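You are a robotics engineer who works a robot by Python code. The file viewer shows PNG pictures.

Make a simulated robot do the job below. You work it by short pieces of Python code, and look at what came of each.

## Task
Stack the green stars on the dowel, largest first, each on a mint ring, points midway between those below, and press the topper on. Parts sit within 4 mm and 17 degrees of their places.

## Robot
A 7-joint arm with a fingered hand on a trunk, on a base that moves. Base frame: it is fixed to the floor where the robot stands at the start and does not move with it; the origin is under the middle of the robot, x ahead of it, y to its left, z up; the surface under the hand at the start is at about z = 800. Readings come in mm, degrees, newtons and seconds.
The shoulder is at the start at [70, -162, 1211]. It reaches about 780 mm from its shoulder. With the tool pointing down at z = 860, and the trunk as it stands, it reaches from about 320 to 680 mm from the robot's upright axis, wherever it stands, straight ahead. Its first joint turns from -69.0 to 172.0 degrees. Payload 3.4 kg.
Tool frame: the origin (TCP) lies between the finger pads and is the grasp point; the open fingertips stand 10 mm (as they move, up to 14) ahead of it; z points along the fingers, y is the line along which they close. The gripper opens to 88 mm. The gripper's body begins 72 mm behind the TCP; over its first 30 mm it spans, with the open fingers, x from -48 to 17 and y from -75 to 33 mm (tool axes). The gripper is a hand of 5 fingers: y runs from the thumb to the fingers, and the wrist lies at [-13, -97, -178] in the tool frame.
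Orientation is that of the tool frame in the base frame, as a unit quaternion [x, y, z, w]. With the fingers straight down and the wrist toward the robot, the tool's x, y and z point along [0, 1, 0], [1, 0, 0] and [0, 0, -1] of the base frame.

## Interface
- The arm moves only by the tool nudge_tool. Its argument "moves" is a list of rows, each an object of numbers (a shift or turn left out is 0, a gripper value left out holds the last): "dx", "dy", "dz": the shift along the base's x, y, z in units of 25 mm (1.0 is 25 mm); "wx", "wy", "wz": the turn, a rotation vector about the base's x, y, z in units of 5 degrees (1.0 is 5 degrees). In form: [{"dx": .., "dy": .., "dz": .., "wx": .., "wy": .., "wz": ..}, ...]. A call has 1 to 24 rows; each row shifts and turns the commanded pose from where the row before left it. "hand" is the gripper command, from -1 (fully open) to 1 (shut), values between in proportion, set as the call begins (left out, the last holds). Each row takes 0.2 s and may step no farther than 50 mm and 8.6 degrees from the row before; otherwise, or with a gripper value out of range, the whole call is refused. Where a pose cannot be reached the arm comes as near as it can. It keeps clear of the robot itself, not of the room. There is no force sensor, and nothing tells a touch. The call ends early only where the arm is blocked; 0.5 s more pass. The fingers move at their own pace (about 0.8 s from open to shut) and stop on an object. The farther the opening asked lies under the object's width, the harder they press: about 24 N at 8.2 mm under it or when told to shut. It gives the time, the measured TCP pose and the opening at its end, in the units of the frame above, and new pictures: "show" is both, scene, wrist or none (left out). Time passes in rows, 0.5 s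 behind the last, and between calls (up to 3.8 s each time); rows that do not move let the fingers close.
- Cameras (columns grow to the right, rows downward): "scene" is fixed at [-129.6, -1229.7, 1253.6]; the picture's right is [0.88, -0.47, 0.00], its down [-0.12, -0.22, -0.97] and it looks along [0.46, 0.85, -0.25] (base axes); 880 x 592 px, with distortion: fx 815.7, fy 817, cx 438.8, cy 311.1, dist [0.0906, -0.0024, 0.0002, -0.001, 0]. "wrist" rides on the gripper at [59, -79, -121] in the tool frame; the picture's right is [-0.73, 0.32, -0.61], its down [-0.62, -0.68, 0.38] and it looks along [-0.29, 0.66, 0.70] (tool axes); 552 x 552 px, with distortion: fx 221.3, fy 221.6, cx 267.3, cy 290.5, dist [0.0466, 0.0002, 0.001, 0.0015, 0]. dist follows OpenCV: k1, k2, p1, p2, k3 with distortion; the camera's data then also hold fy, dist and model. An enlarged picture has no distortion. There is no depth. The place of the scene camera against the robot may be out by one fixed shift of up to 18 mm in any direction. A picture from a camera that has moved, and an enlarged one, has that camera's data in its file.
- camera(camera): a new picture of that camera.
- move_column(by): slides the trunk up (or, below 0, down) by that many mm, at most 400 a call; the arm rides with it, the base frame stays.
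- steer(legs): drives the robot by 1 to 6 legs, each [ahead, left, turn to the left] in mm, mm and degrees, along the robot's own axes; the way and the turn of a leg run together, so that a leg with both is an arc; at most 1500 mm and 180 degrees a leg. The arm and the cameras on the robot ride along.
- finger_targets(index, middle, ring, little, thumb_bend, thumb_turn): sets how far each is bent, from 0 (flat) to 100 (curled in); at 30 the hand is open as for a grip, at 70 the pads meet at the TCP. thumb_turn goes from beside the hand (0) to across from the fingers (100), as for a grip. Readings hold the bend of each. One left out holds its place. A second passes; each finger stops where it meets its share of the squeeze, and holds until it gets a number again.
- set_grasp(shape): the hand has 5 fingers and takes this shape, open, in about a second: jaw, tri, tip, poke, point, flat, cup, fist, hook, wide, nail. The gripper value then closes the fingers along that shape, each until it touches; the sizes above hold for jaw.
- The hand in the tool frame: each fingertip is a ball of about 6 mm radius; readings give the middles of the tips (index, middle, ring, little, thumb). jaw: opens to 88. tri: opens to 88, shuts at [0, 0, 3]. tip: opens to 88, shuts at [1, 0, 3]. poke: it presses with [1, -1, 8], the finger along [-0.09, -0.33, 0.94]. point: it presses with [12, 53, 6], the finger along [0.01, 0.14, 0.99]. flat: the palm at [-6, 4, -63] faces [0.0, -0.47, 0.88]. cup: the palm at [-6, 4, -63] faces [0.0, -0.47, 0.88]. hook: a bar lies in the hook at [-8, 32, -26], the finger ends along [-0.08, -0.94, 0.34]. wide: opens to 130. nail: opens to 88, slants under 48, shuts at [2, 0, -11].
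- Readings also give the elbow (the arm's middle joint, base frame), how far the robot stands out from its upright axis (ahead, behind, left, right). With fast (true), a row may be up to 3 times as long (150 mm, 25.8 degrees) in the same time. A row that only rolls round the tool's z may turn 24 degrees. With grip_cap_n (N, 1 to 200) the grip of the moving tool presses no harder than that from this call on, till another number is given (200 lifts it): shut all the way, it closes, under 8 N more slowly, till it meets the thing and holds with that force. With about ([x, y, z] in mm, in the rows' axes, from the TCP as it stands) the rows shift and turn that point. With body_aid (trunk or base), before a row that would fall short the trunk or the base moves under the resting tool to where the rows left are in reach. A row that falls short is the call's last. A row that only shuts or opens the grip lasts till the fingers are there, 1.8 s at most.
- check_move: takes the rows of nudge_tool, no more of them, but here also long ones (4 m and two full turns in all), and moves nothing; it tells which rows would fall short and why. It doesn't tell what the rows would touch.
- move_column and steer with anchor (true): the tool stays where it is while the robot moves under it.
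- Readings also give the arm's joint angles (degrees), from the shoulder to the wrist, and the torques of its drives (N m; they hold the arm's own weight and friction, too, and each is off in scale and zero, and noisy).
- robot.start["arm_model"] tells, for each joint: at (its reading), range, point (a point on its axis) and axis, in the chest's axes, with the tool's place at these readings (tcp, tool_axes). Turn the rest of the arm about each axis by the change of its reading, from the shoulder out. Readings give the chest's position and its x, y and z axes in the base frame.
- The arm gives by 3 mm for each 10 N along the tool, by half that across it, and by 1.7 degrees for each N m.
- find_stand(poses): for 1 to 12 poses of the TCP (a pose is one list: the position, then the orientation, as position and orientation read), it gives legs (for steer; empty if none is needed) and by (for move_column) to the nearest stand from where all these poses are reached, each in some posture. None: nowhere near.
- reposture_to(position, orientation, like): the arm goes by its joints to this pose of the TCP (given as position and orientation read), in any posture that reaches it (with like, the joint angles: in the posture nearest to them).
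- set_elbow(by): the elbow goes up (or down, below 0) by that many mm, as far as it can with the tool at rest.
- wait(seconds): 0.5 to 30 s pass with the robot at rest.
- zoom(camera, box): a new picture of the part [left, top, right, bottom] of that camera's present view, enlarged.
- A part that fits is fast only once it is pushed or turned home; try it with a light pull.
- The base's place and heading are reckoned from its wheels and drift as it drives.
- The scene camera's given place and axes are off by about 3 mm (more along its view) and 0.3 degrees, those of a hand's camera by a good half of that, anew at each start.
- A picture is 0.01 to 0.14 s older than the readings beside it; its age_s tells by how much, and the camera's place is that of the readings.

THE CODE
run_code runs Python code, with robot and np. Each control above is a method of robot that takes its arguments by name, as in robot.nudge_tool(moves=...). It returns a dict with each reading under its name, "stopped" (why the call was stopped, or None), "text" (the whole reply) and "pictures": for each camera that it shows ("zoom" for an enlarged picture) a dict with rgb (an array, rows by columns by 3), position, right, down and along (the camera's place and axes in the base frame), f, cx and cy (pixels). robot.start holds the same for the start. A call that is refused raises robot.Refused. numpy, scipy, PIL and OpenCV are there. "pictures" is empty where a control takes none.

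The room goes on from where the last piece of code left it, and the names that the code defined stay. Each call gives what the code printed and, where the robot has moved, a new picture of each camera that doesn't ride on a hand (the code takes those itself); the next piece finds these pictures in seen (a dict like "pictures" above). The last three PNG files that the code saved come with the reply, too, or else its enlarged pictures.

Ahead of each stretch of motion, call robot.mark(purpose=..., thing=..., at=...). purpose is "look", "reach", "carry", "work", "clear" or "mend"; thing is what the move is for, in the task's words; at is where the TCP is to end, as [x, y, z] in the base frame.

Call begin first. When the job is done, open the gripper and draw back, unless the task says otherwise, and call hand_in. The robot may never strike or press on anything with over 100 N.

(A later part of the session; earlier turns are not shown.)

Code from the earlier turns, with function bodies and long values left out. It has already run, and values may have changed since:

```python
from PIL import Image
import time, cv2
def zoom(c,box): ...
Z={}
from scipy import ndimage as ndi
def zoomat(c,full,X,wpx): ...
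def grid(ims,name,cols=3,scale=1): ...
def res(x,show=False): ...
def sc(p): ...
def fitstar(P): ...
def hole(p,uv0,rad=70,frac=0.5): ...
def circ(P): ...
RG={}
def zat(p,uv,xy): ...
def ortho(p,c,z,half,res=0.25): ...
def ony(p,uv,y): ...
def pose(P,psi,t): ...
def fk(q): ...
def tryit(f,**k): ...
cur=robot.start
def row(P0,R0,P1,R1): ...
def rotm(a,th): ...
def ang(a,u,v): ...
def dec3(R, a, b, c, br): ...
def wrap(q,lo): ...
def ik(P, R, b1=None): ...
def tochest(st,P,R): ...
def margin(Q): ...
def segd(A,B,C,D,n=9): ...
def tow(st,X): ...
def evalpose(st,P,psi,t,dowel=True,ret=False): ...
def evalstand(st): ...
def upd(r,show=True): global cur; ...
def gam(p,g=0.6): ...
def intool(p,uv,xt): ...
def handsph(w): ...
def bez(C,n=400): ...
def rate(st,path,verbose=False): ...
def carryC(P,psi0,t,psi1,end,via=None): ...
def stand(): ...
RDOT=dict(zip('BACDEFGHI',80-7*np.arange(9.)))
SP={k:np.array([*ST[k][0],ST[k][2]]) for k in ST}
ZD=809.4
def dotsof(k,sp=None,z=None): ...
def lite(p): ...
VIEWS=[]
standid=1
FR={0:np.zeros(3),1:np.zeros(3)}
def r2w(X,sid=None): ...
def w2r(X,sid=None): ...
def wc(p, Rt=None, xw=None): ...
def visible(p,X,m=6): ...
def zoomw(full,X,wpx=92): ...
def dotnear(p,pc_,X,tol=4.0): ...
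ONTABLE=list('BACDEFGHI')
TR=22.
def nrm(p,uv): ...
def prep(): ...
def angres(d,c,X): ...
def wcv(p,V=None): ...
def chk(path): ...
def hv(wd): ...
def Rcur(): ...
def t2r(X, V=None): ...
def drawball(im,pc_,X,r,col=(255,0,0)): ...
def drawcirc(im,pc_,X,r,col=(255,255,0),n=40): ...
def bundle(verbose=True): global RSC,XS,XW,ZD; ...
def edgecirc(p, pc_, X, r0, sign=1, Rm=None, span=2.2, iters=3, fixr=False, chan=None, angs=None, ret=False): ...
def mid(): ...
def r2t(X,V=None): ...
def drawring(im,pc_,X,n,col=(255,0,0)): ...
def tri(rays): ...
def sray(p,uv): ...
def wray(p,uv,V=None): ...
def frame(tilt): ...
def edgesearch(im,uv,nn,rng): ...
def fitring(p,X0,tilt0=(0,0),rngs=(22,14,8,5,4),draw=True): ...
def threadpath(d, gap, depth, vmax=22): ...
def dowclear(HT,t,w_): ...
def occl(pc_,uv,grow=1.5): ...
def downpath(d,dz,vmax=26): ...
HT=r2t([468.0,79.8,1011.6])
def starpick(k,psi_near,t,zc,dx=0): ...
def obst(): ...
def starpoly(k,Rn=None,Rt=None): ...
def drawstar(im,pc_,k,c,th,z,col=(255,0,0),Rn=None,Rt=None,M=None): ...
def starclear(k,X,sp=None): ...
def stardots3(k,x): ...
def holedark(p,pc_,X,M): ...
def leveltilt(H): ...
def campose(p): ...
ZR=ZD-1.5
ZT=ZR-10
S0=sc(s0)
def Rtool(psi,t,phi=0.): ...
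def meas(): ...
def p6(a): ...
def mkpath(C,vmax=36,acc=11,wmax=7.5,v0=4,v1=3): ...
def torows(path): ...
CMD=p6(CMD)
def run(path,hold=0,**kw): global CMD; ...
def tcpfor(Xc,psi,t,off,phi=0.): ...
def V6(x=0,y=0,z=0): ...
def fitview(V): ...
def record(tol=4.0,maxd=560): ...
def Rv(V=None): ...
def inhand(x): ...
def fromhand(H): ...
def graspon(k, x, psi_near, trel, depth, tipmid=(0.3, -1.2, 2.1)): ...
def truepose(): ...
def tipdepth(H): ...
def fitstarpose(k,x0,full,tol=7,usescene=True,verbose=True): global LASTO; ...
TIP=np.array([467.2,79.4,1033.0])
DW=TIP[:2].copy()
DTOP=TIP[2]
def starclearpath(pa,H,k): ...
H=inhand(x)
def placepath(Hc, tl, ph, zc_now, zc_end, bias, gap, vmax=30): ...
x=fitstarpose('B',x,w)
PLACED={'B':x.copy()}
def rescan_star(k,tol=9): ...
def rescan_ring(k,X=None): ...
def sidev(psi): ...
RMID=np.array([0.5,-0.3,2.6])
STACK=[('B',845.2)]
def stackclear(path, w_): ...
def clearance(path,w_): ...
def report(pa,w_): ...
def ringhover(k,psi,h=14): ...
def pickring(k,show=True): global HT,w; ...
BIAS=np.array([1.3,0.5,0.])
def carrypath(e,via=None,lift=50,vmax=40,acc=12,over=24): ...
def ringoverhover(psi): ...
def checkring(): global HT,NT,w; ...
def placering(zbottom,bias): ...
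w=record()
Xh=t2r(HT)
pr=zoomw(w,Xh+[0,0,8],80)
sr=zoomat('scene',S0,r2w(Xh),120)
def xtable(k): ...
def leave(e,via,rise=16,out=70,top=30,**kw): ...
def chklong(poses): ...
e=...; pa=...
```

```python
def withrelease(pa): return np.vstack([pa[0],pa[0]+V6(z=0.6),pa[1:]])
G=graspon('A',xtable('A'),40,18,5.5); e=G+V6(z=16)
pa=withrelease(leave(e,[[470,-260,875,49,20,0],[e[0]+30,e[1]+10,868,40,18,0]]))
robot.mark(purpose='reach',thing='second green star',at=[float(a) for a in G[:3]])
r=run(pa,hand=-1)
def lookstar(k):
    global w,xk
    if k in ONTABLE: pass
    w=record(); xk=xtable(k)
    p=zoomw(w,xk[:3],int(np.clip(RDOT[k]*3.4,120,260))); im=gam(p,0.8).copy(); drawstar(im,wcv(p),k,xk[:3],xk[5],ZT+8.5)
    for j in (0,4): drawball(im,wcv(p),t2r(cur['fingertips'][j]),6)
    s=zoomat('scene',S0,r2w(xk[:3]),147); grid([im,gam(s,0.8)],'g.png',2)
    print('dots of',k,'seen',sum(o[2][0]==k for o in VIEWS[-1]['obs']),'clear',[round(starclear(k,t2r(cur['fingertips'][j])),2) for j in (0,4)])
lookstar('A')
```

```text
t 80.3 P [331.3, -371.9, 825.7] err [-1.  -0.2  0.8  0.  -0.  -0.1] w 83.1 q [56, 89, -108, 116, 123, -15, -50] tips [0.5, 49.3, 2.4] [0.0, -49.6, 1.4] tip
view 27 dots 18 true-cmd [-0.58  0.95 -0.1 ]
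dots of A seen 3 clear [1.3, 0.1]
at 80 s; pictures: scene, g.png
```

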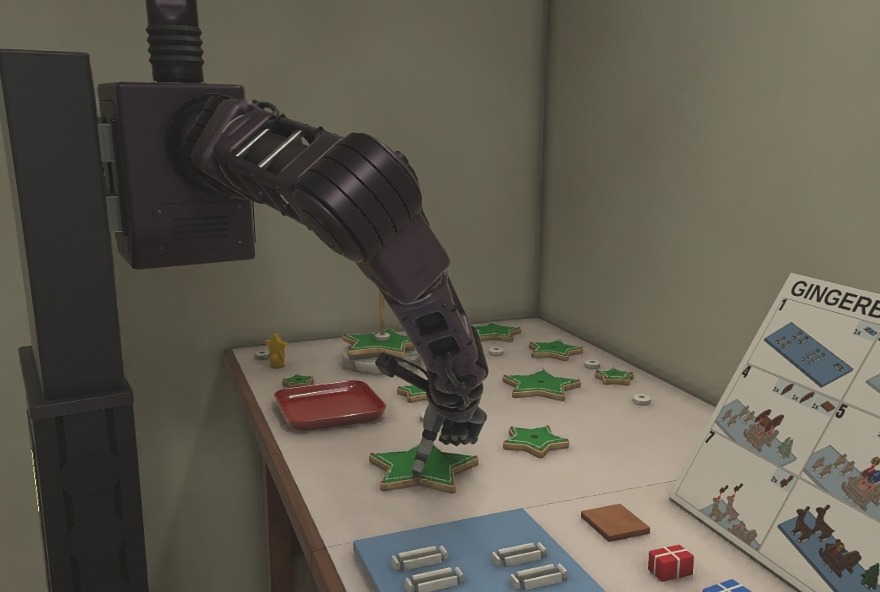

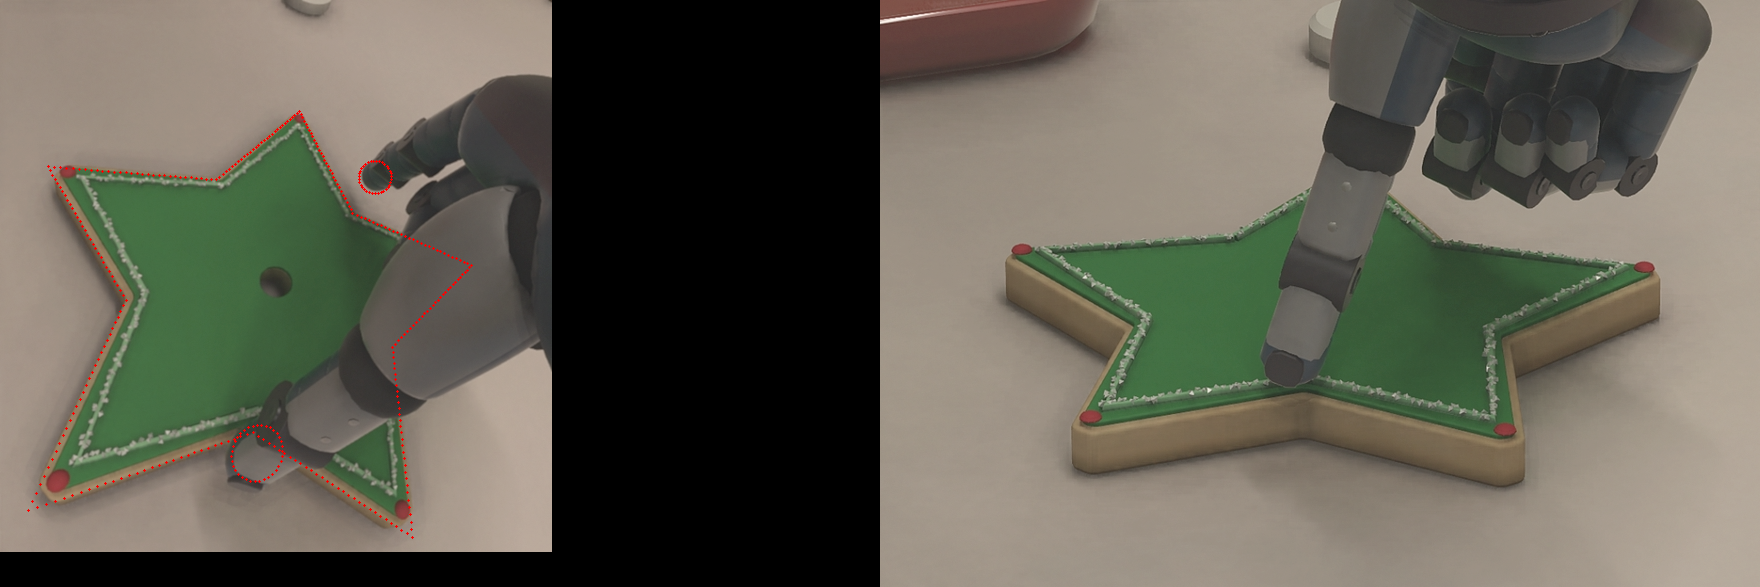

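```python
def swivel(pose=None,step=2):
    pose=CMD if pose is None else pose
    p,R,M,o_=tochest(stand(),pose[:3],Rtool(*pose[3:])); Q,E,Wc=ik(p,R); ok=(Q[:,1]<92)&(Q[:,4]>0)
    for q,e_ in list(zip(Q[ok],E[ok]))[::step]: print(q.round(),(M@e_+o_).round())
swivel(); print(cur['elbow'])
r=upd(robot.set_elbow(by=-120))
lookstar('A')
```

```text
[ 92.  16. 145. 116. 103.  79.  11.] [ 418. -372. 1196.]
[ 13.  88. -64. 116. 122. -17. -50.] [ 145. -578. 1180.]
[-38.  83.  -8. 116. 110. -23. -41.] [ 122. -576. 1160.]
[-40.  77.  -1. 116. 102. -30. -36.] [ 100. -570. 1138.]
[-40.  70.   4. 116.  97. -37. -34.] [  82. -562. 1114.]
[-38.  64.   7. 116.  93. -45. -33.] [  66. -550. 1090.]
[-36.  58.  11. 116.  89. -52. -33.] [  54. -535. 1066.]
[-34.  52.  14. 116.  86. -59. -33.] [  45. -518. 1042.]
[-32.  46.  17. 116.  83. -66. -34.] [  39. -498. 1018.]
[-29.  40.  20. 116.  80. -73. -35.] [  38. -476.  996.]
[-26.  34.  23. 116.  77. -80. -37.] [  40. -453.  975.]
[149.1, -578.4, 1183.0]
stopped: None | P [331.0, -371.4, 825.9] w 83.1 q [-39.5, 68.8, 4.6, 116.3, 94.8, -39.0, -32.8] elb [76.0, -559.8, 1108.2] t 83.3
view 28 dots 18 true-cmd [-1.35  1.33  0.23]
dots of A seen 3 clear [0.58, -0.22]
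at 83 s; pictures: scene, g.png
```

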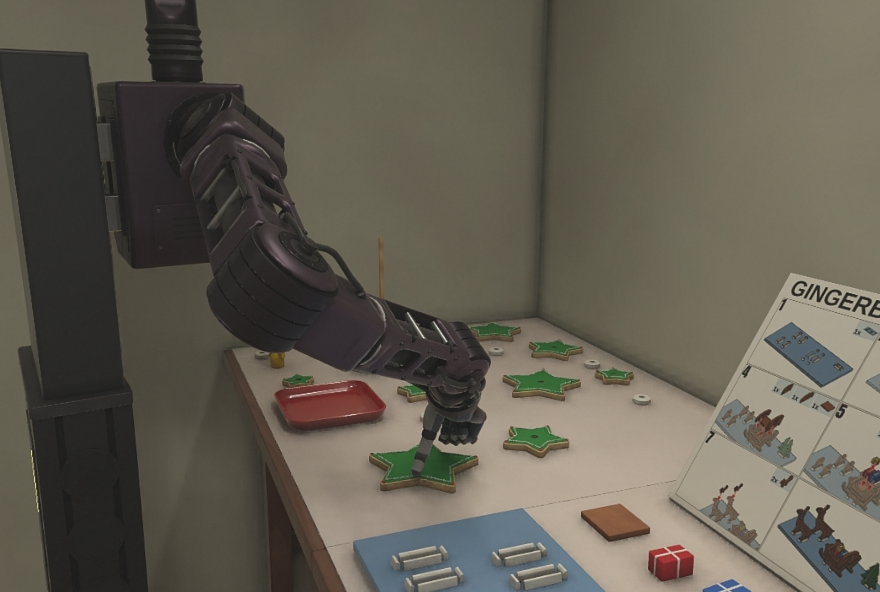

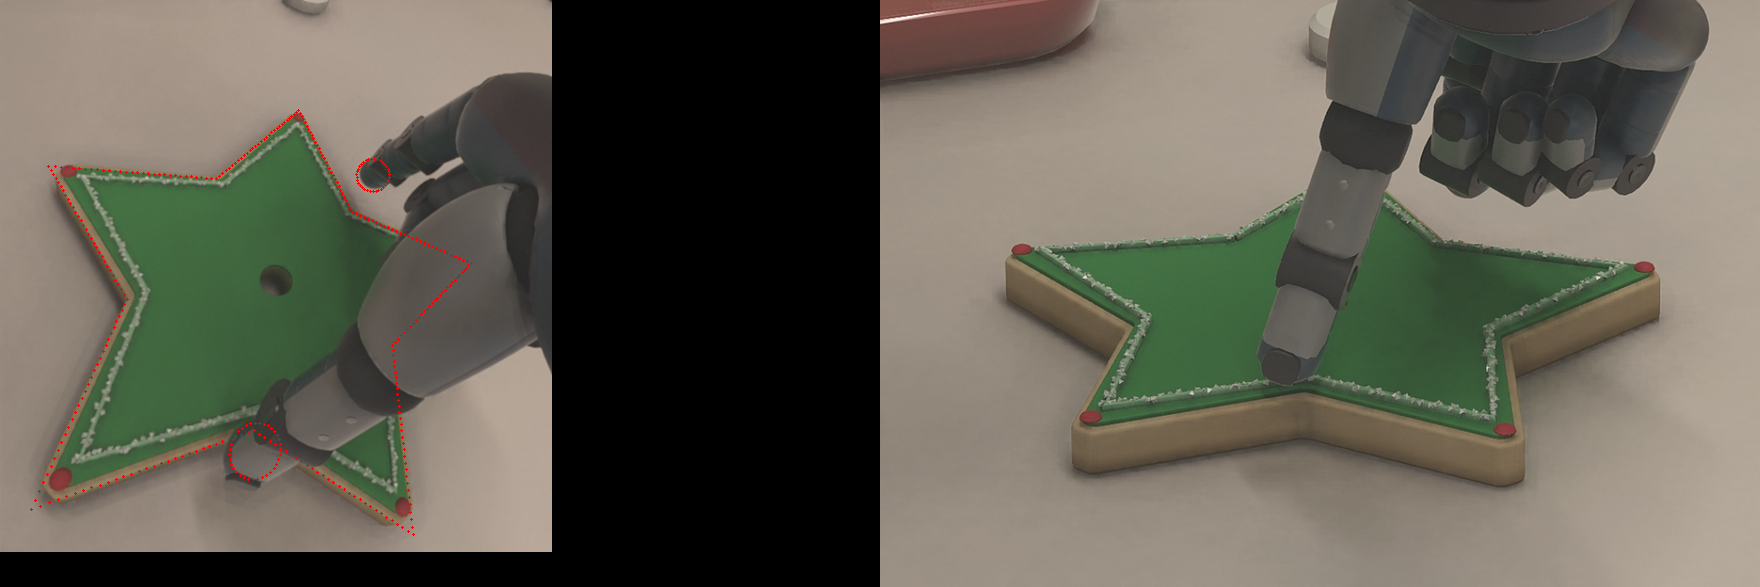

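```python
def pickstar(k,t,depth=6.3,cap=10,lift=14):
    global w,H,x
    xk=xtable(k); G=graspon(k,xk,CMD[3],t,depth,tipmid=[0.3,mid()[1],2.0]); d=G-truepose(); print('shift',d.round(2)); d[3:]=0
    D=d*[1,1,0,0,0,0]; dz=V6(z=d[2])
    pa=np.array([CMD,CMD+D*0.8+dz*0.15,CMD+D+dz*0.42,CMD+D+dz*0.7,CMD+D+dz*0.9,CMD+D+dz])
    run(pa,grip_cap_n=cap)
    run([CMD],hold=1,hand=1)
    ONTABLE.remove(k)
    w=record(); x=fitstarpose(k,xk,w,tol=4); H=inhand(x); print(H[0].round(2),np.round(leveltilt(H),2),'depth',tipdepth(H))
    if lift:
        robot.mark(purpose='carry',thing='green star',at=[484.,72.,float(STACK[-1][1]+18)])
        run(mkpath([CMD,CMD+V6(z=lift)],acc=4,v0=2,v1=2))
        w=record(); x=fitstarpose(k,fromhand(H),w,tol=4); H=inhand(x); print(H[0].round(2),np.round(leveltilt(H),2),'depth',tipdepth(H))
    p=zoomw(w,x[:3],int(np.clip(RDOT[k]*3.4,120,260))); s=zoomat('scene',S0,r2w(x[:3]),147)
    grid([gam(p,0.8),gam(s,0.8)],'g.png',2)
pickstar('A',18)
```

```text
shift [  0.52  -1.97 -17.12   0.04  -0.     0.17]
t 84.7 P [333.9, -373.0, 809.7] err [ 1.1  0.6  1.9  0.1  0.  -0.2] w 83.1 q [-35, 67, 0, 113, 95, -40, -36] tips [0.5, 49.3, 2.4] [0.0, -49.6, 1.4] tip
t 86.4 P [333.9, -373.0, 809.8] err [ 1.1  0.6  2.   0.   0.  -0.2] w 76.5 q [-36, 67, 0, 113, 95, -40, -35] tips [-0.1, 43.8, 3.2] [0.2, -49.6, 2.1] tip
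view 29 dots 16 true-cmd [0.06 1.08 1.42]
star A [ 320.14 -360.7   812.66    0.04   -0.02   57.36] [('w0', 0.05), ('w1', 0.05), ('s1', 0.09), ('s2', 0.13), ('w3', 0.04), ('s3', 0.24), ('s4', 0.26), ('h5', 0.08)]
[17.45 -2.25  2.03] [17.9   0.05] depth [6.47, 5.4]
t 87.5 P [333.2, -373.2, 820.7] err [ 0.4  0.4 -1.1  0.2 -0.  -0.1] w 76.4 q [-39, 68, 4, 115, 95, -39, -34] tips [1.2, 43.7, 2.9] [-0.4, -47.8, 1.6] tip
view 30 dots 15 true-cmd [-0.01  0.53 -0.31]
star A [ 320.04 -361.79  822.65   -3.66   -4.02   58.31] [('w0', 0.06), ('w1', 0.07), ('s1', 0.16), ('s2', 0.19), ('w3', 0.05), ('s3', 0.32), ('h5', 0.07)]
[16.37 -2.59  4.08] [23.31 -0.62] depth [5.42, 3.87]
at 88 s; pictures: scene, g.png
```

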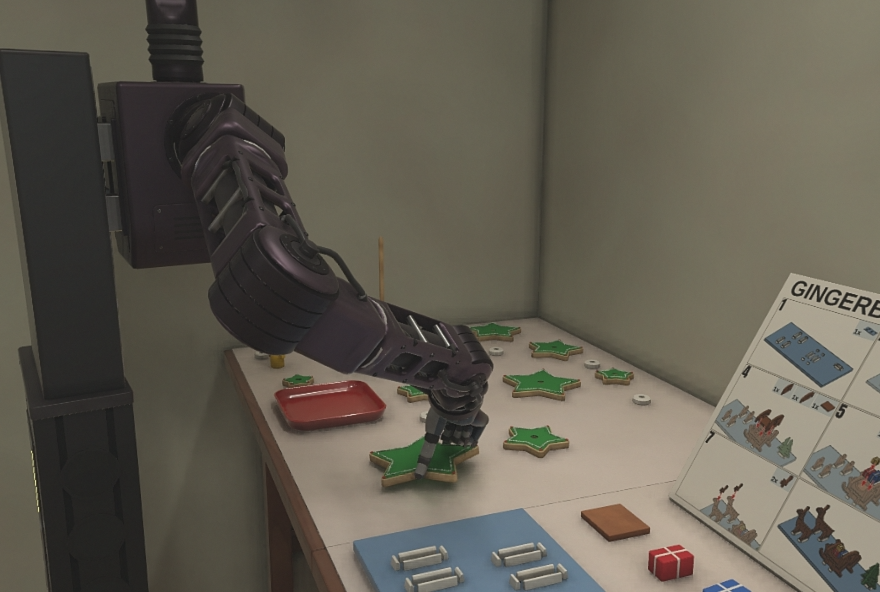

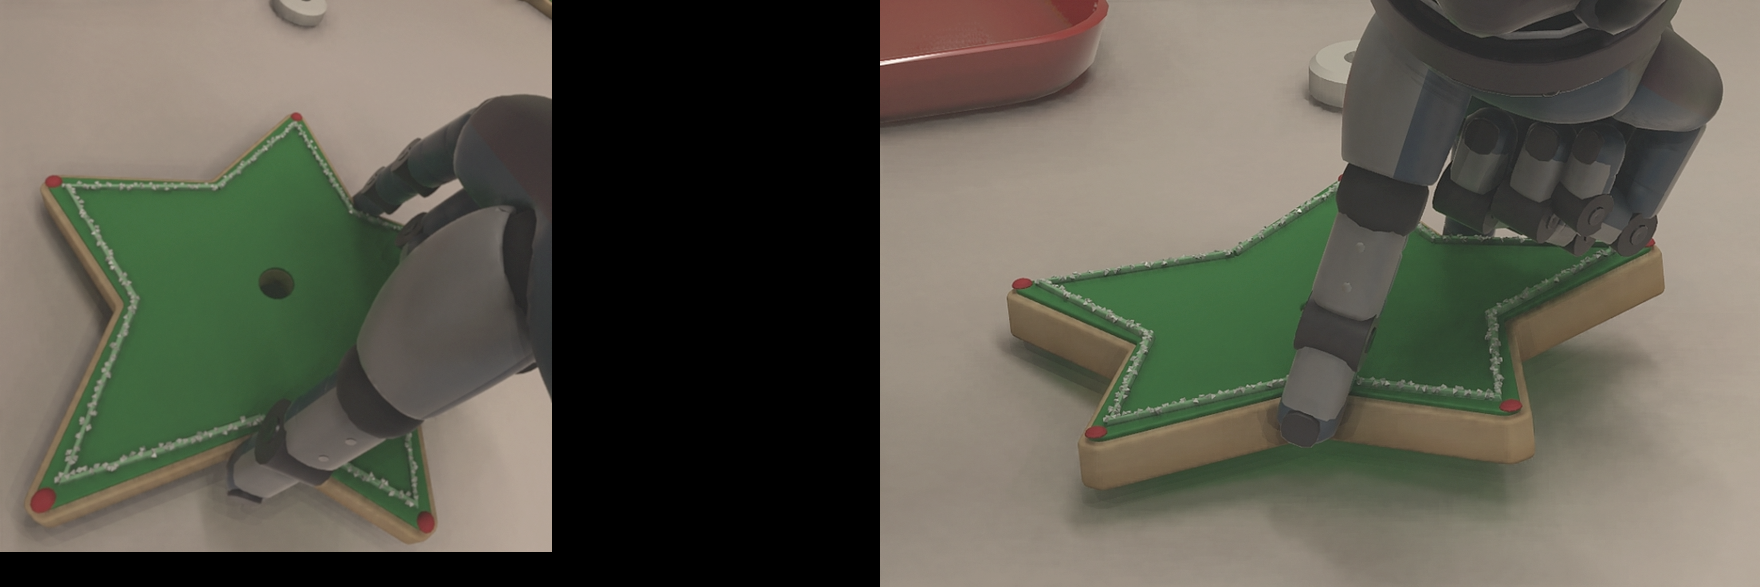

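```python
def staroverhover(k,psi_near,extra=2.0,gap=9):
    tl,ph=leveltilt(H); ph=-ph; M=Rtool(0,tl,ph)@H[1]; a0=np.degrees(np.arctan2(M[1,0],M[0,0]))
    want=PLACED[STACK[-1][0]][5]+36; psi=want-a0; psi+=72*np.round((psi_near-psi)/72)
    return np.r_[tcpfor(TIP+[0,0,11.5+gap],psi,tl+extra,H[0],ph)-BIAS,psi,tl+extra,ph]
def checkstar(k):
    global w,x,H
    w=record(); x=fitstarpose(k,fromhand(H),w); H=inhand(x); Hc=H[0]-H[1][:,2]*6.2
    print(H[0].round(2),'level at',np.round(leveltilt(H),2),'depth',tipdepth(H),'off tip',(t2r(Hc)-TIP).round(2))
    p=zoomw(w,x[:3],int(np.clip(RDOT[k]*3.4,120,260))); s=zoomat('scene',S0,r2w(x[:3]),147)
    grid([gam(p,0.8),gam(s,0.8)],'g.png',2)
def okstarpath(pa,k):
    o_=starclearpath(pa,H,k); sel=(o_[:,0]<12)&(o_[:,2]>10); print(' least height over tip',o_[sel,1].min().round(1)); return (o_[sel,1]>18).all()
e=staroverhover('A',72); print(e.round(1))
C=[CMD,CMD+[15,10,25,1,3,0],[450,-270,870,50,e[4],e[5]],[510,-150,960,60,e[4],e[5]],[510,-90,1085,68,e[4],e[5]],[495,0,1088,e[3],e[4],e[5]],e+V6(z=24),e+V6(z=12),e]
pa=mkpath(C,vmax=38,acc=10); report(pa,83); assert okstarpath(pa,'A')
print(chklong(list(pa[::2])+[e,e-V6(z=190)]))
```

```text
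[ 482.4   76.2 1050.2   72.    25.3    0.6]
rows 21 margin 19 every row is in reach
 dowel [422, 417, 405, 384, 356, 328, 299, 272, 245, 220, 197, 177, 157, 136, 114, 88, 62, 47, 44, 47, 41, 36]
 stack [343, 338, 326, 305, 277, 249, 222, 198, 178, 165, 161, 169, 185, 204, 221, 229, 230, 226, 221, 213, 201, 195]
 z [822, 828, 838, 848, 859, 870, 882, 897, 915, 937, 962, 990, 1020, 1050, 1074, 1085, 1085, 1082, 1076, 1068, 1056, 1050]
 least height over tip 31.1
every row is in reach
at 88 s; pictures: scene
```

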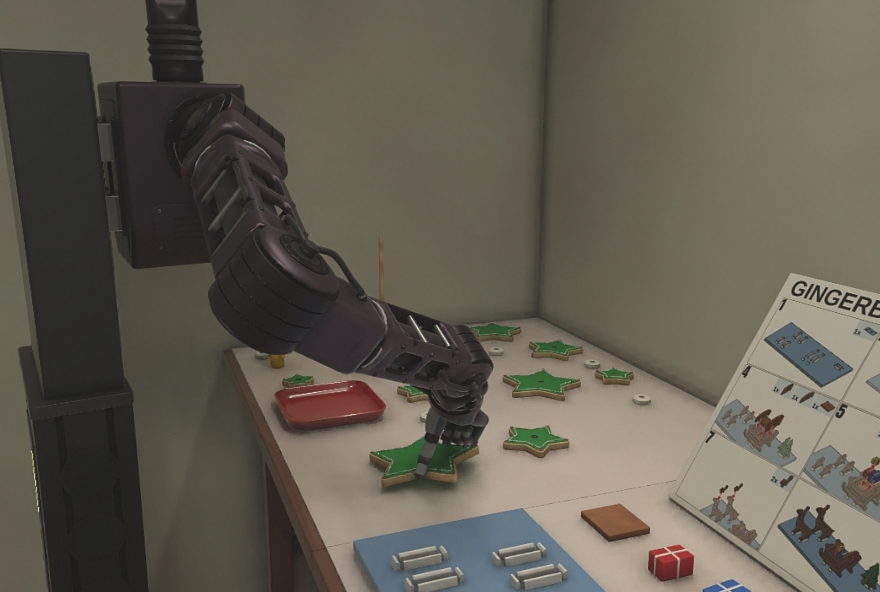

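```python
robot.mark(purpose='carry',thing='second green star',at=[float(e[0]),float(e[1]),862.])
r=run(pa); checkstar('A')
```

```text
t 92.7 P [484.1, 75.3, 1050.7] err [ 1.7 -0.9  0.5  0.1  0.1  0. ] w 76.0 q [80, 7, -76, 81, 100, -64, 6] tips [0.2, 43.3, 2.8] [0.5, -48.5, 2.6] tip
view 31 dots 9 true-cmd [ 1.38  0.27 -0.13]
star A [ 466.97   79.32 1052.16   -0.27   -1.31   90.18] [('w0', 0.09), ('s0', 1.09), ('w1', 0.09), ('s1', 0.36), ('s2', 0.04), ('w3', 0.09), ('s3', 0.09), ('h5', 0.12)]
[16.16 -2.49  5.37] level at [26.84 -0.55] depth [5.35, 4.15] off tip [-0.09 -0.11 12.96]
at 93 s; pictures: scene, g.png
```

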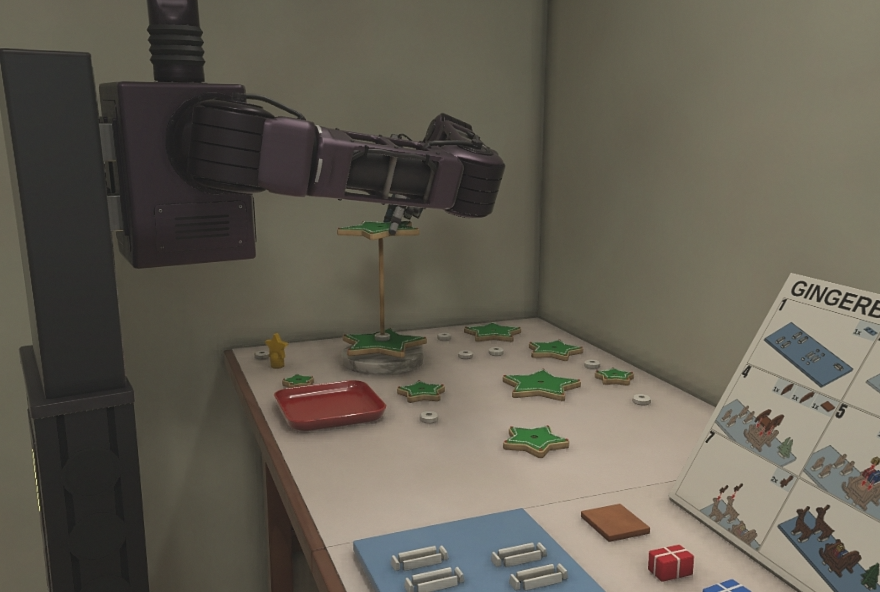

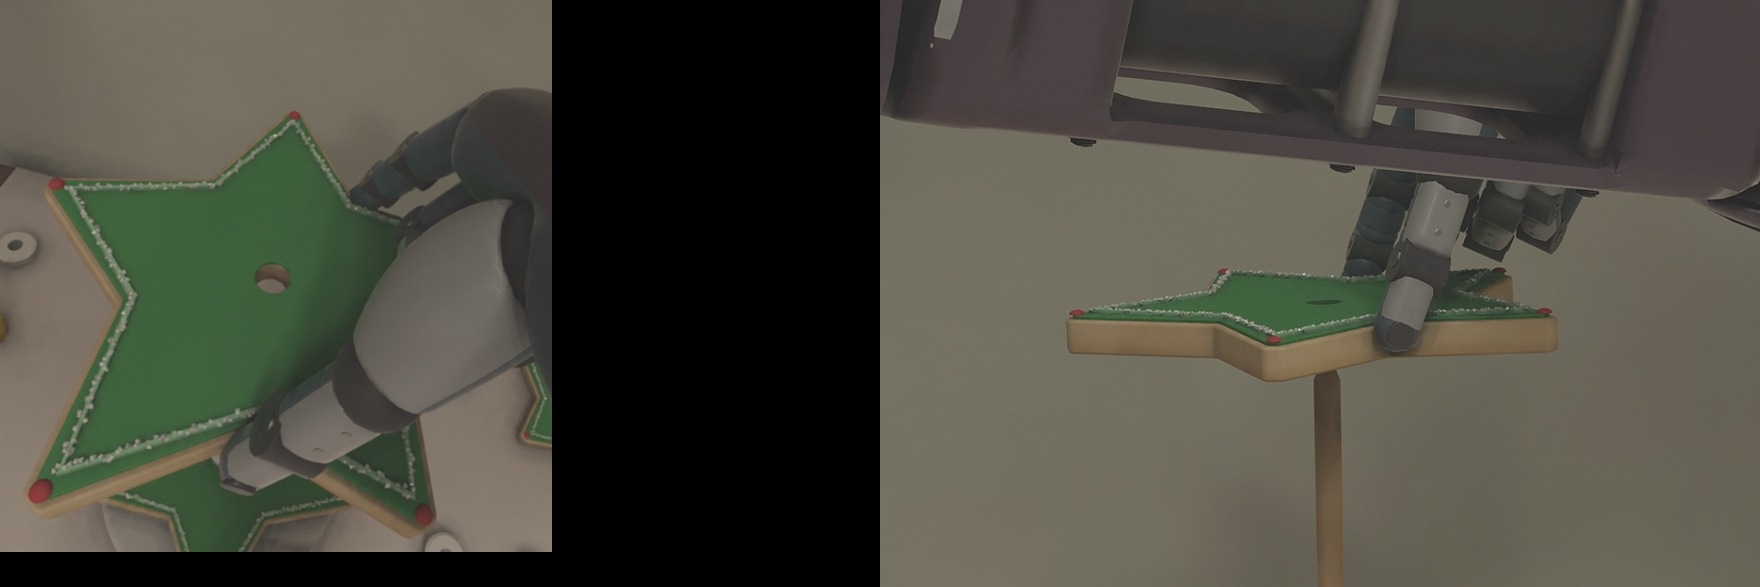

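```python
def placestar(k,zdot,bias,openw):
    global w,x
    tl,ph=leveltilt(H); ph=-ph; Hc=H[0]-H[1][:,2]*6.2; zc=t2r(Hc)[2]
    pa=placepath(Hc,tl,ph,zc,zdot-6.2,np.array(bias),zc-5.3-DTOP); print(len(pa),(pa[1]-pa[0]).round(1),chk(pa))
    run(pa)
    w=record(); x=fitstarpose(k,fromhand(H),w,tol=4)
    assert abs(x[2]-zdot)<2.5 and np.linalg.norm(x[:2]-DW)<3.5
    robot.mark(purpose='clear',thing='green star',at=[float(a) for a in (CMD[:3]+sidev(CMD[3])*70+[0,0,30])])
    run([CMD],hold=1,hand=hv(openw))
    w=record(); x=fitstarpose(k,x,w,tol=4); PLACED[k]=x.copy(); print('turn from the one below',round((x[5]-PLACED[STACK[-1][0]][5])%72,1),'pitch',round(x[2]-STACK[-1][1],2)); STACK.append((k,float(x[2])))
    p=zoomw(w,x[:3],int(np.clip(RDOT[k]*3.4,160,260))); s=zoomat('scene',S0,r2w(x[:3]),147)
    grid([gam(p,0.8),gam(s,0.8)],'g.png',2)
placestar('A',865.8,[1.2,0.5,0.],88)
```

```text
17 [ 0.4 -0.2 -2.7  0.   1.5 -0.1] every row is in reach
t 96.2 P [483.3, 75.0, 864.6] err [ 0.5 -1.   1.3  0.2 -0.2 -0.1] w 76.3 q [60, 3, -82, 66, 96, -53, -15] tips [-0.9, 44.7, 3.1] [0.5, -48.5, 2.6] tip
view 32 dots 0 true-cmd [1.06 0.01 0.76]
star A [467.9   78.82 866.3   -0.42  -1.17  88.89] [('s0', 1.76), ('w1', 0.02), ('s1', 0.88), ('s2', 0.3), ('w3', 0.05), ('s3', 0.78), ('h5', 0.12)]
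t 97.4 P [481.5, 74.7, 864.4] err [-1.3 -1.3  1.1  0.1 -0.1 -0.2] w 87.8 q [60, 3, -82, 66, 95, -53, -15] tips [-1.6, 49.5, 2.3] [1.2, -52.1, 1.2] tip
view 33 dots 0 true-cmd [-0.82 -0.48  0.54]
star A [465.24  77.43 866.2    0.19  -0.23  88.24] [('s0', 0.58), ('w1', 0.01), ('s1', 0.44), ('s2', 0.81), ('w3', 0.04), ('s3', 0.78), ('h5', 0.33)]
turn from the one below 33.5 pitch 21.0
at 97 s; pictures: scene, g.png
```

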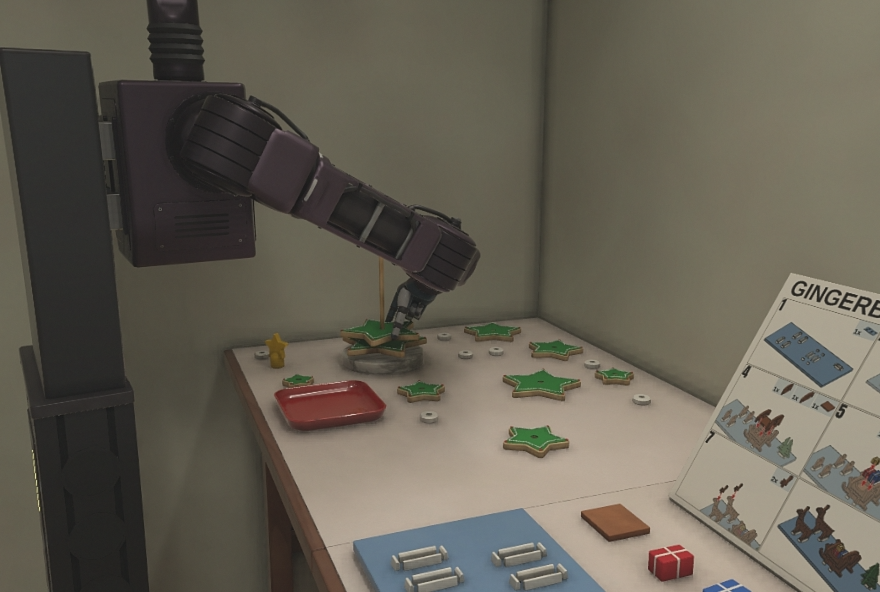

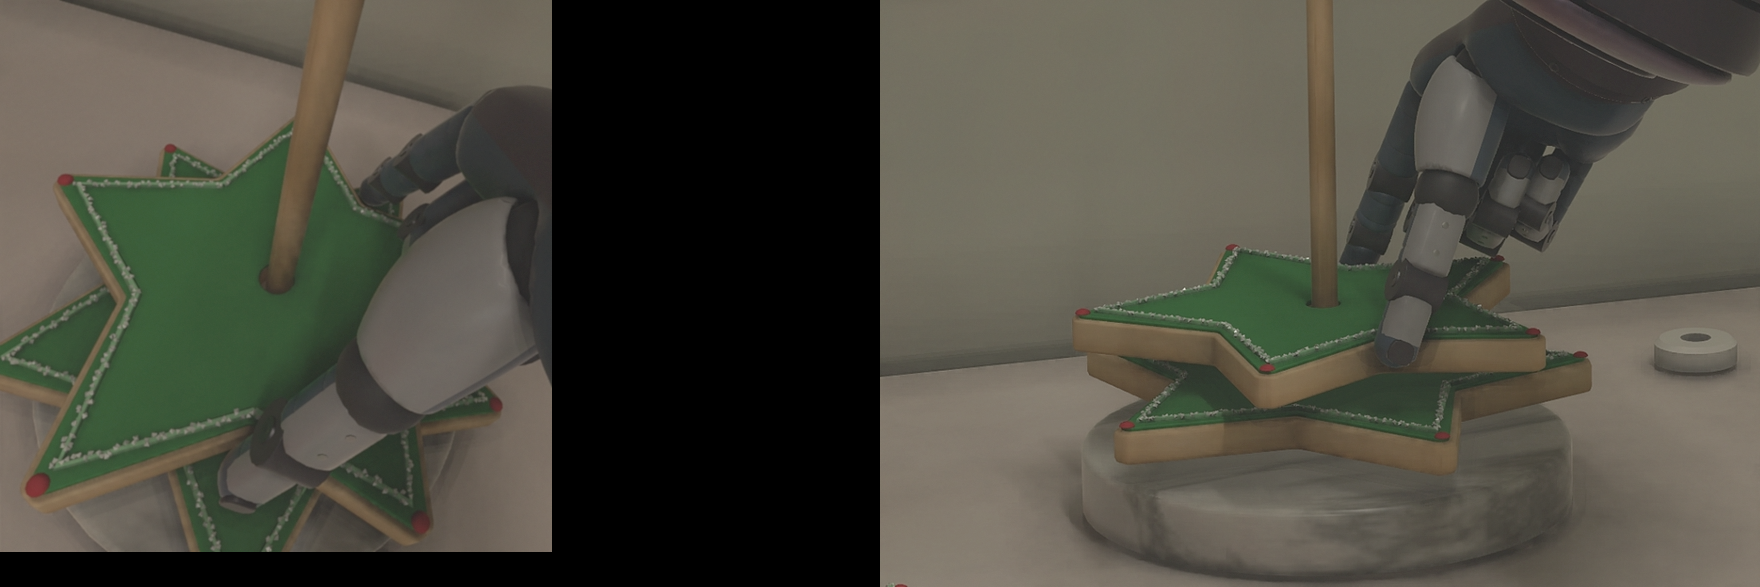

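```python
e=ringhover('r9',52)
pa=leave(e,[[e[0]+45,e[1]+70,885,56,TR,0]],rise=18,top=30); report(pa,88)
robot.mark(purpose='reach',thing='mint ring',at=[float(a) for a in (e-V6(z=14))[:3]])
r=run(pa)
def pickring(k,show=True):
    global HT,w
    w=record(); X=w2r([*RG[k],ZR]); p=zoomw(w,X,92)
    Xr,rr,inl=edgecirc(p,wcv(p),X,5.15,span=3); print('ring',k,Xr.round(2),'vs scene',(Xr-X).round(2),round(rr,2),inl)
    assert inl>0.6 and abs(rr-5.15)<0.3
    d=np.r_[Xr[:2],ZT+6.6]-t2r(RMID); print('shift',d.round(2))
    pa=mkpath([CMD,CMD+V6(d[0],d[1],d[2]*0.4),CMD+V6(*d)],acc=6,v0=2,v1=2)
    run(pa,hand=hv(42),grip_cap_n=8)
    run([CMD],hold=1,hand=1)
    w=record(); p=zoomw(w,Xr,56); Xf,nf,inl,im=fitring(p,Xr); HT=r2t(Xf)
    print('held',Xf.round(2),nf.round(3),round(inl,2),'tool',HT.round(2),'tips under top',[round(float(Xf[2]-t2r(cur['fingertips'][j])[2]),2) for j in (0,4)])
    if show:
        s=zoomat('scene',S0,r2w(Xr),74); grid([im,gam(s,0.8)],'g.png',2)
pickring('r9')
zb2=zoom('scene',[330,300,477,398])
def standshift(zb2):
    a=Z['b']['rgb'].astype(np.float32).mean(2); b=zb2['rgb'].astype(np.float32).mean(2)
    T=a[385:455,100:540]; T=ndi.gaussian_filter(T,1)-ndi.gaussian_filter(T,6); B=ndi.gaussian_filter(b,1)-ndi.gaussian_filter(b,6)
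    m=cv2.matchTemplate(B[365:475,80:560],T,cv2.TM_CCOEFF_NORMED); j=np.unravel_index(m.argmax(),m.shape); return (j[1]-20,j[0]-20),round(float(m.max()),2)
print('stand shift px',standshift(zb2))
```

```text
rows 14 margin 27 every row is in reach
 dowel [23, 23, 34, 61, 63, 66, 81, 105, 133, 163, 193, 218, 235, 242, 243]
 stack [-6, -6, 7, 13, 15, 14, 18, 35, 61, 87, 115, 139, 156, 163, 164]
 z [863, 870, 883, 890, 891, 890, 888, 885, 881, 875, 866, 855, 842, 830, 823]
t 101.2 P [409.9, -213.3, 823.4] err [ 0.   0.5 -0.   0.2  0.  -0.3] w 77.5 q [46, 60, -83, 111, 86, -33, -8] tips [0.5, 48.9, 2.3] [-0.3, -50.5, 0.5] tip
view 34 dots 21 true-cmd [-0.04  0.76 -0.28]
ring r9 [ 408.71 -212.63  811.03] vs scene [0.18 0.51 0.  ] 5.17 0.9166666666666666
shift [  0.22  -0.25 -13.32]
t 103.6 P [411.8, -213.7, 810.4] err [ 1.7  0.3  0.3  0.2  0.  -0.3] w 40.3 q [45, 58, -84, 109, 86, -32, -10] tips [1.4, 23.6, 2.2] [-0.2, -25.6, 2.6] tip
t 105.4 P [411.7, -213.8, 810.3] err [ 1.6  0.2  0.2  0.2  0.  -0.3] w 21.4 q [45, 58, -84, 109, 86, -32, -10] tips [1.2, 16.5, 4.0] [-0.3, -18.0, 1.4] tip
view 35 dots 20 true-cmd [1.07 1.53 0.54]
held [ 408.93 -211.84  811.41] [0.005 0.003 1.   ] 0.92 tool [ 2.28 -0.82  0.12] tips under top [3.92, 2.23]
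stand shift px ((np.int64(0), np.int64(0)), 0.96)
at 105 s; pictures: scene, g.png
```

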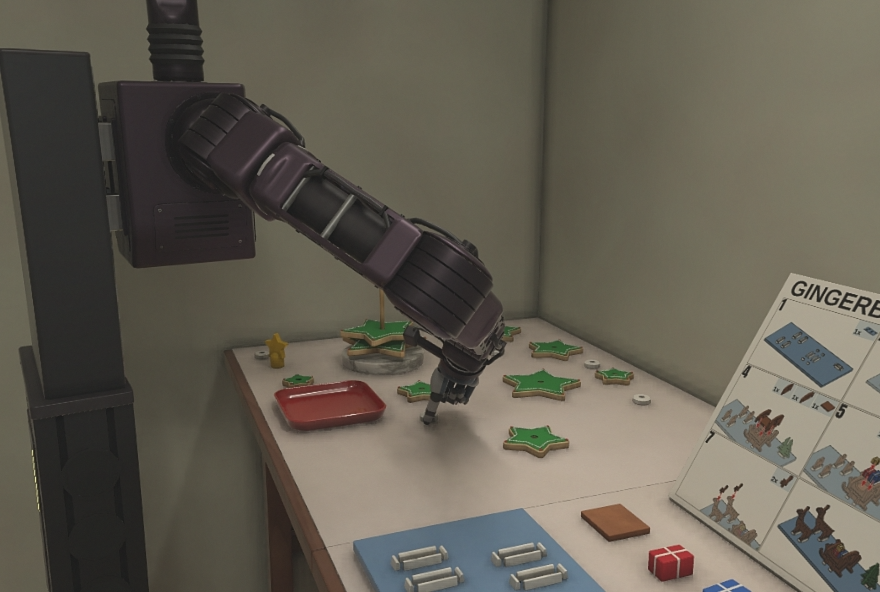

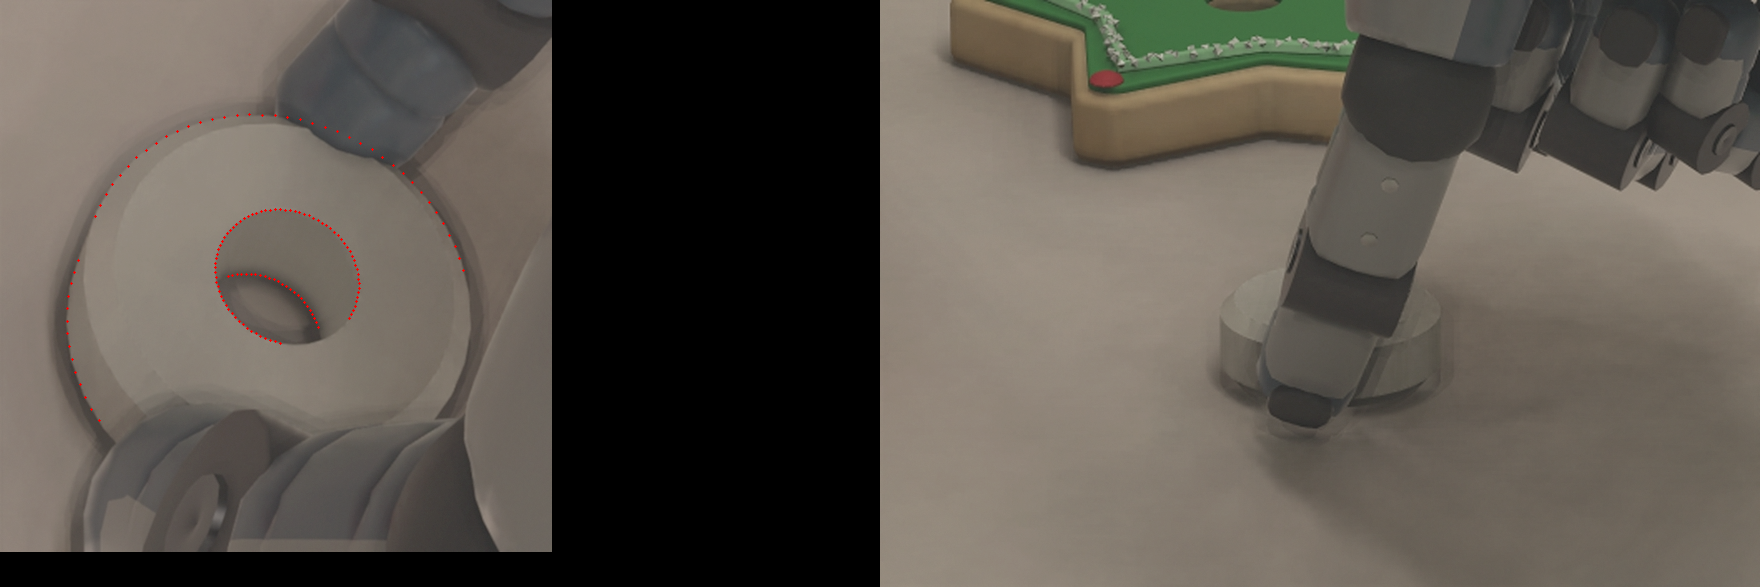

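```python
e=ringoverhover(48); pa=carrypath(e,via=[[455,-110,1050,50,TR,0]],over=18); report(pa,23)
robot.mark(purpose='carry',thing='mint ring',at=[float(e[0]),float(e[1]),875.])
r=run(pa); checkring()
```

```text
rows 15 margin 25 every row is in reach
 dowel [270, 269, 265, 255, 238, 219, 198, 174, 147, 116, 82, 50, 28, 20, 16, 12]
 stack [191, 191, 187, 178, 170, 163, 161, 165, 172, 181, 188, 192, 192, 189, 181, 174]
 z [810, 820, 841, 871, 906, 940, 972, 1002, 1029, 1051, 1064, 1068, 1068, 1065, 1057, 1050]
t 109.7 P [466.9, 77.6, 1050.7] err [-1.2 -0.5  0.4  0.1  0.1 -0.1] w 22.1 q [80, 11, -78, 102, 71, -61, 51] tips [1.2, 16.2, 3.2] [-0.3, -18.0, 1.4] tip
view 36 dots 6 true-cmd [-0.23  0.34 -0.16]
ring [ 465.85   78.85 1050.6 ] off tip [-1.39 -0.57 12.6 ] [0.006 0.005 1.   ] 0.94 tool [ 1.83 -0.99  0.2 ] was [ 2.28 -0.82  0.12]
at 110 s; pictures: scene, g.png
```

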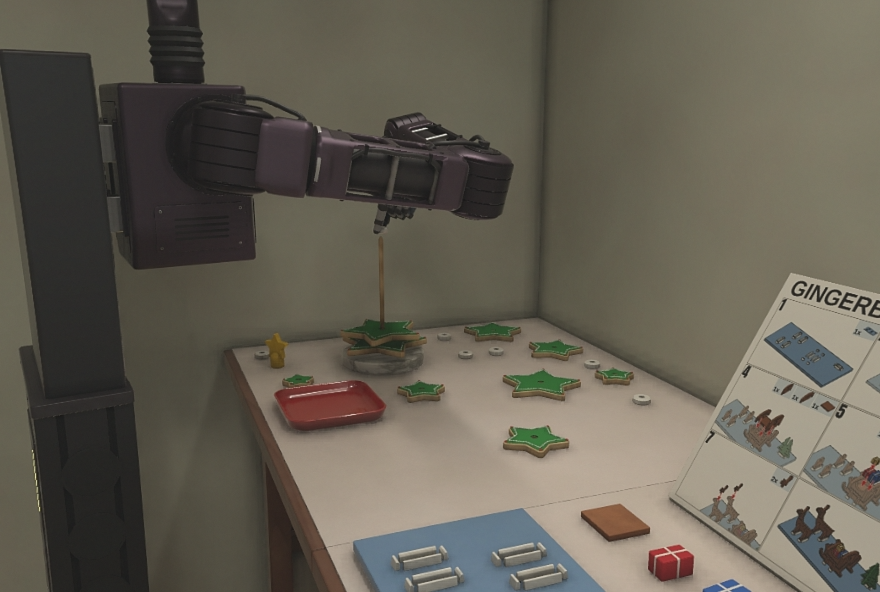

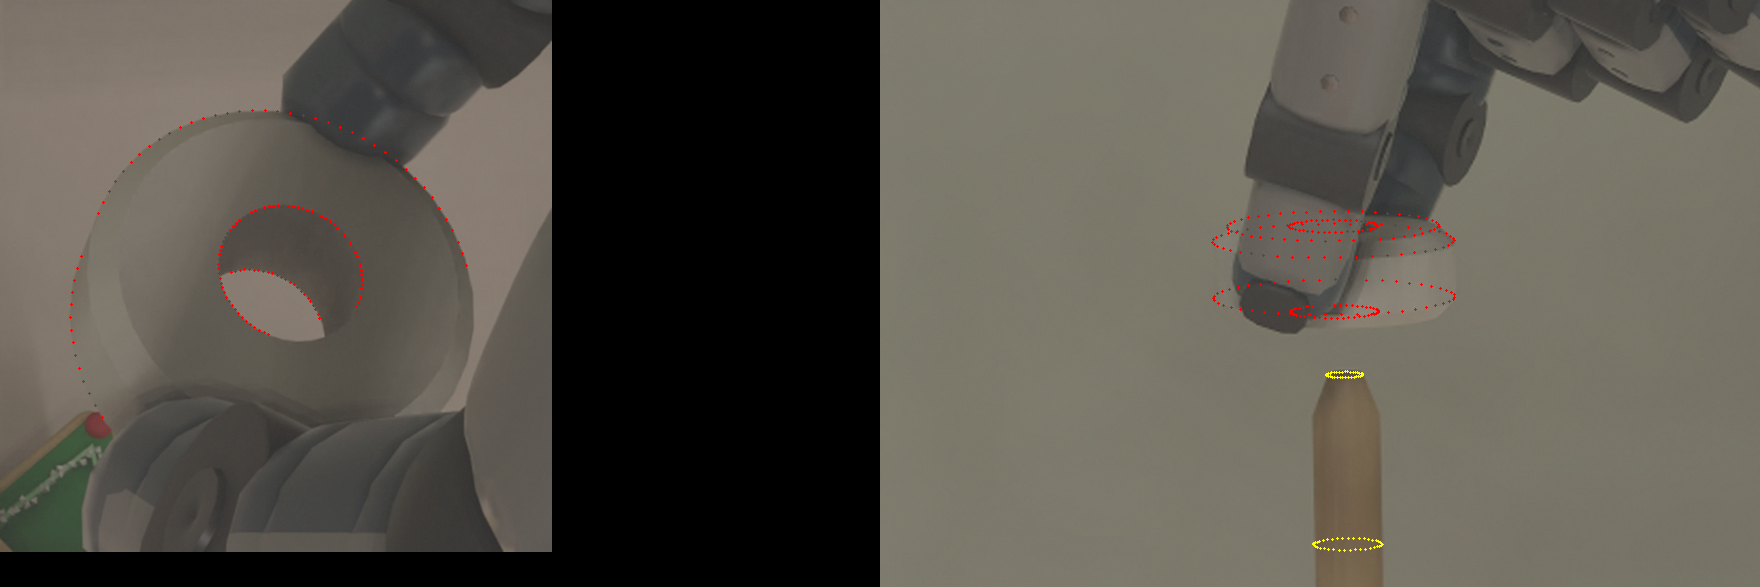

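```python
BIAS=np.array([0.7,0.3,0.])
placering(STACK[-1][1]-0.4,[0.3,0.3,0.])
w=record(); Xh=t2r(HT); pr=zoomw(w,Xh+[0,0,8],80); Image.fromarray(gam(pr,0.7)).save('a.png')
G=graspon('C',xtable('C'),36,18,5.5); e=G+V6(z=16); print(G.round(1))
pa=withrelease(leave(e,[[e[0]-25,e[1]+50,885,36,19,0]],top=26)); report(pa,88)
robot.mark(purpose='reach',thing='third green star',at=[float(a) for a in G[:3]])
r=run(pa,hand=-1); lookstar('C')
```

```text
17 [ 0.9  0.6 -2.3  0.   0.   0. ] every row is in reach
t 113.0 P [469.7, 77.1, 875.8] err [ 0.8 -1.6  0.5  0.2  0.2  0.1] w 21.7 q [61, 10, -88, 91, 56, -45, 43] tips [1.2, 16.2, 3.2] [0.6, -17.7, 2.4] tip
view 37 dots 0 true-cmd [ 1.04 -0.33  0.21]
[ 648.8 -187.1  808.9   32.8   18.     0. ]
rows 15 margin 34 every row is in reach
 dowel [7, 7, 8, 18, 44, 74, 103, 134, 162, 191, 219, 247, 268, 281, 286, 286]
 stack [-1, -1, 5, 17, 22, 24, 40, 66, 97, 127, 159, 190, 213, 228, 233, 234]
 z [875, 876, 882, 893, 898, 899, 897, 895, 891, 886, 880, 870, 858, 844, 831, 825]
t 121.3 P [649.1, -188.1, 825.5] err [ 0.3 -1.   0.6  0.2 -0.  -0. ] w 83.0 q [60, 29, -77, 59, 94, -40, -12] tips [-0.2, 49.4, 2.4] [0.9, -50.5, 1.3] tip
view 38 dots 14 true-cmd [ 0.1  -0.65  0.4 ]
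dots of C seen 4 clear [5.09, 4.25]
at 121 s; pictures: scene, a.png, g.png
```

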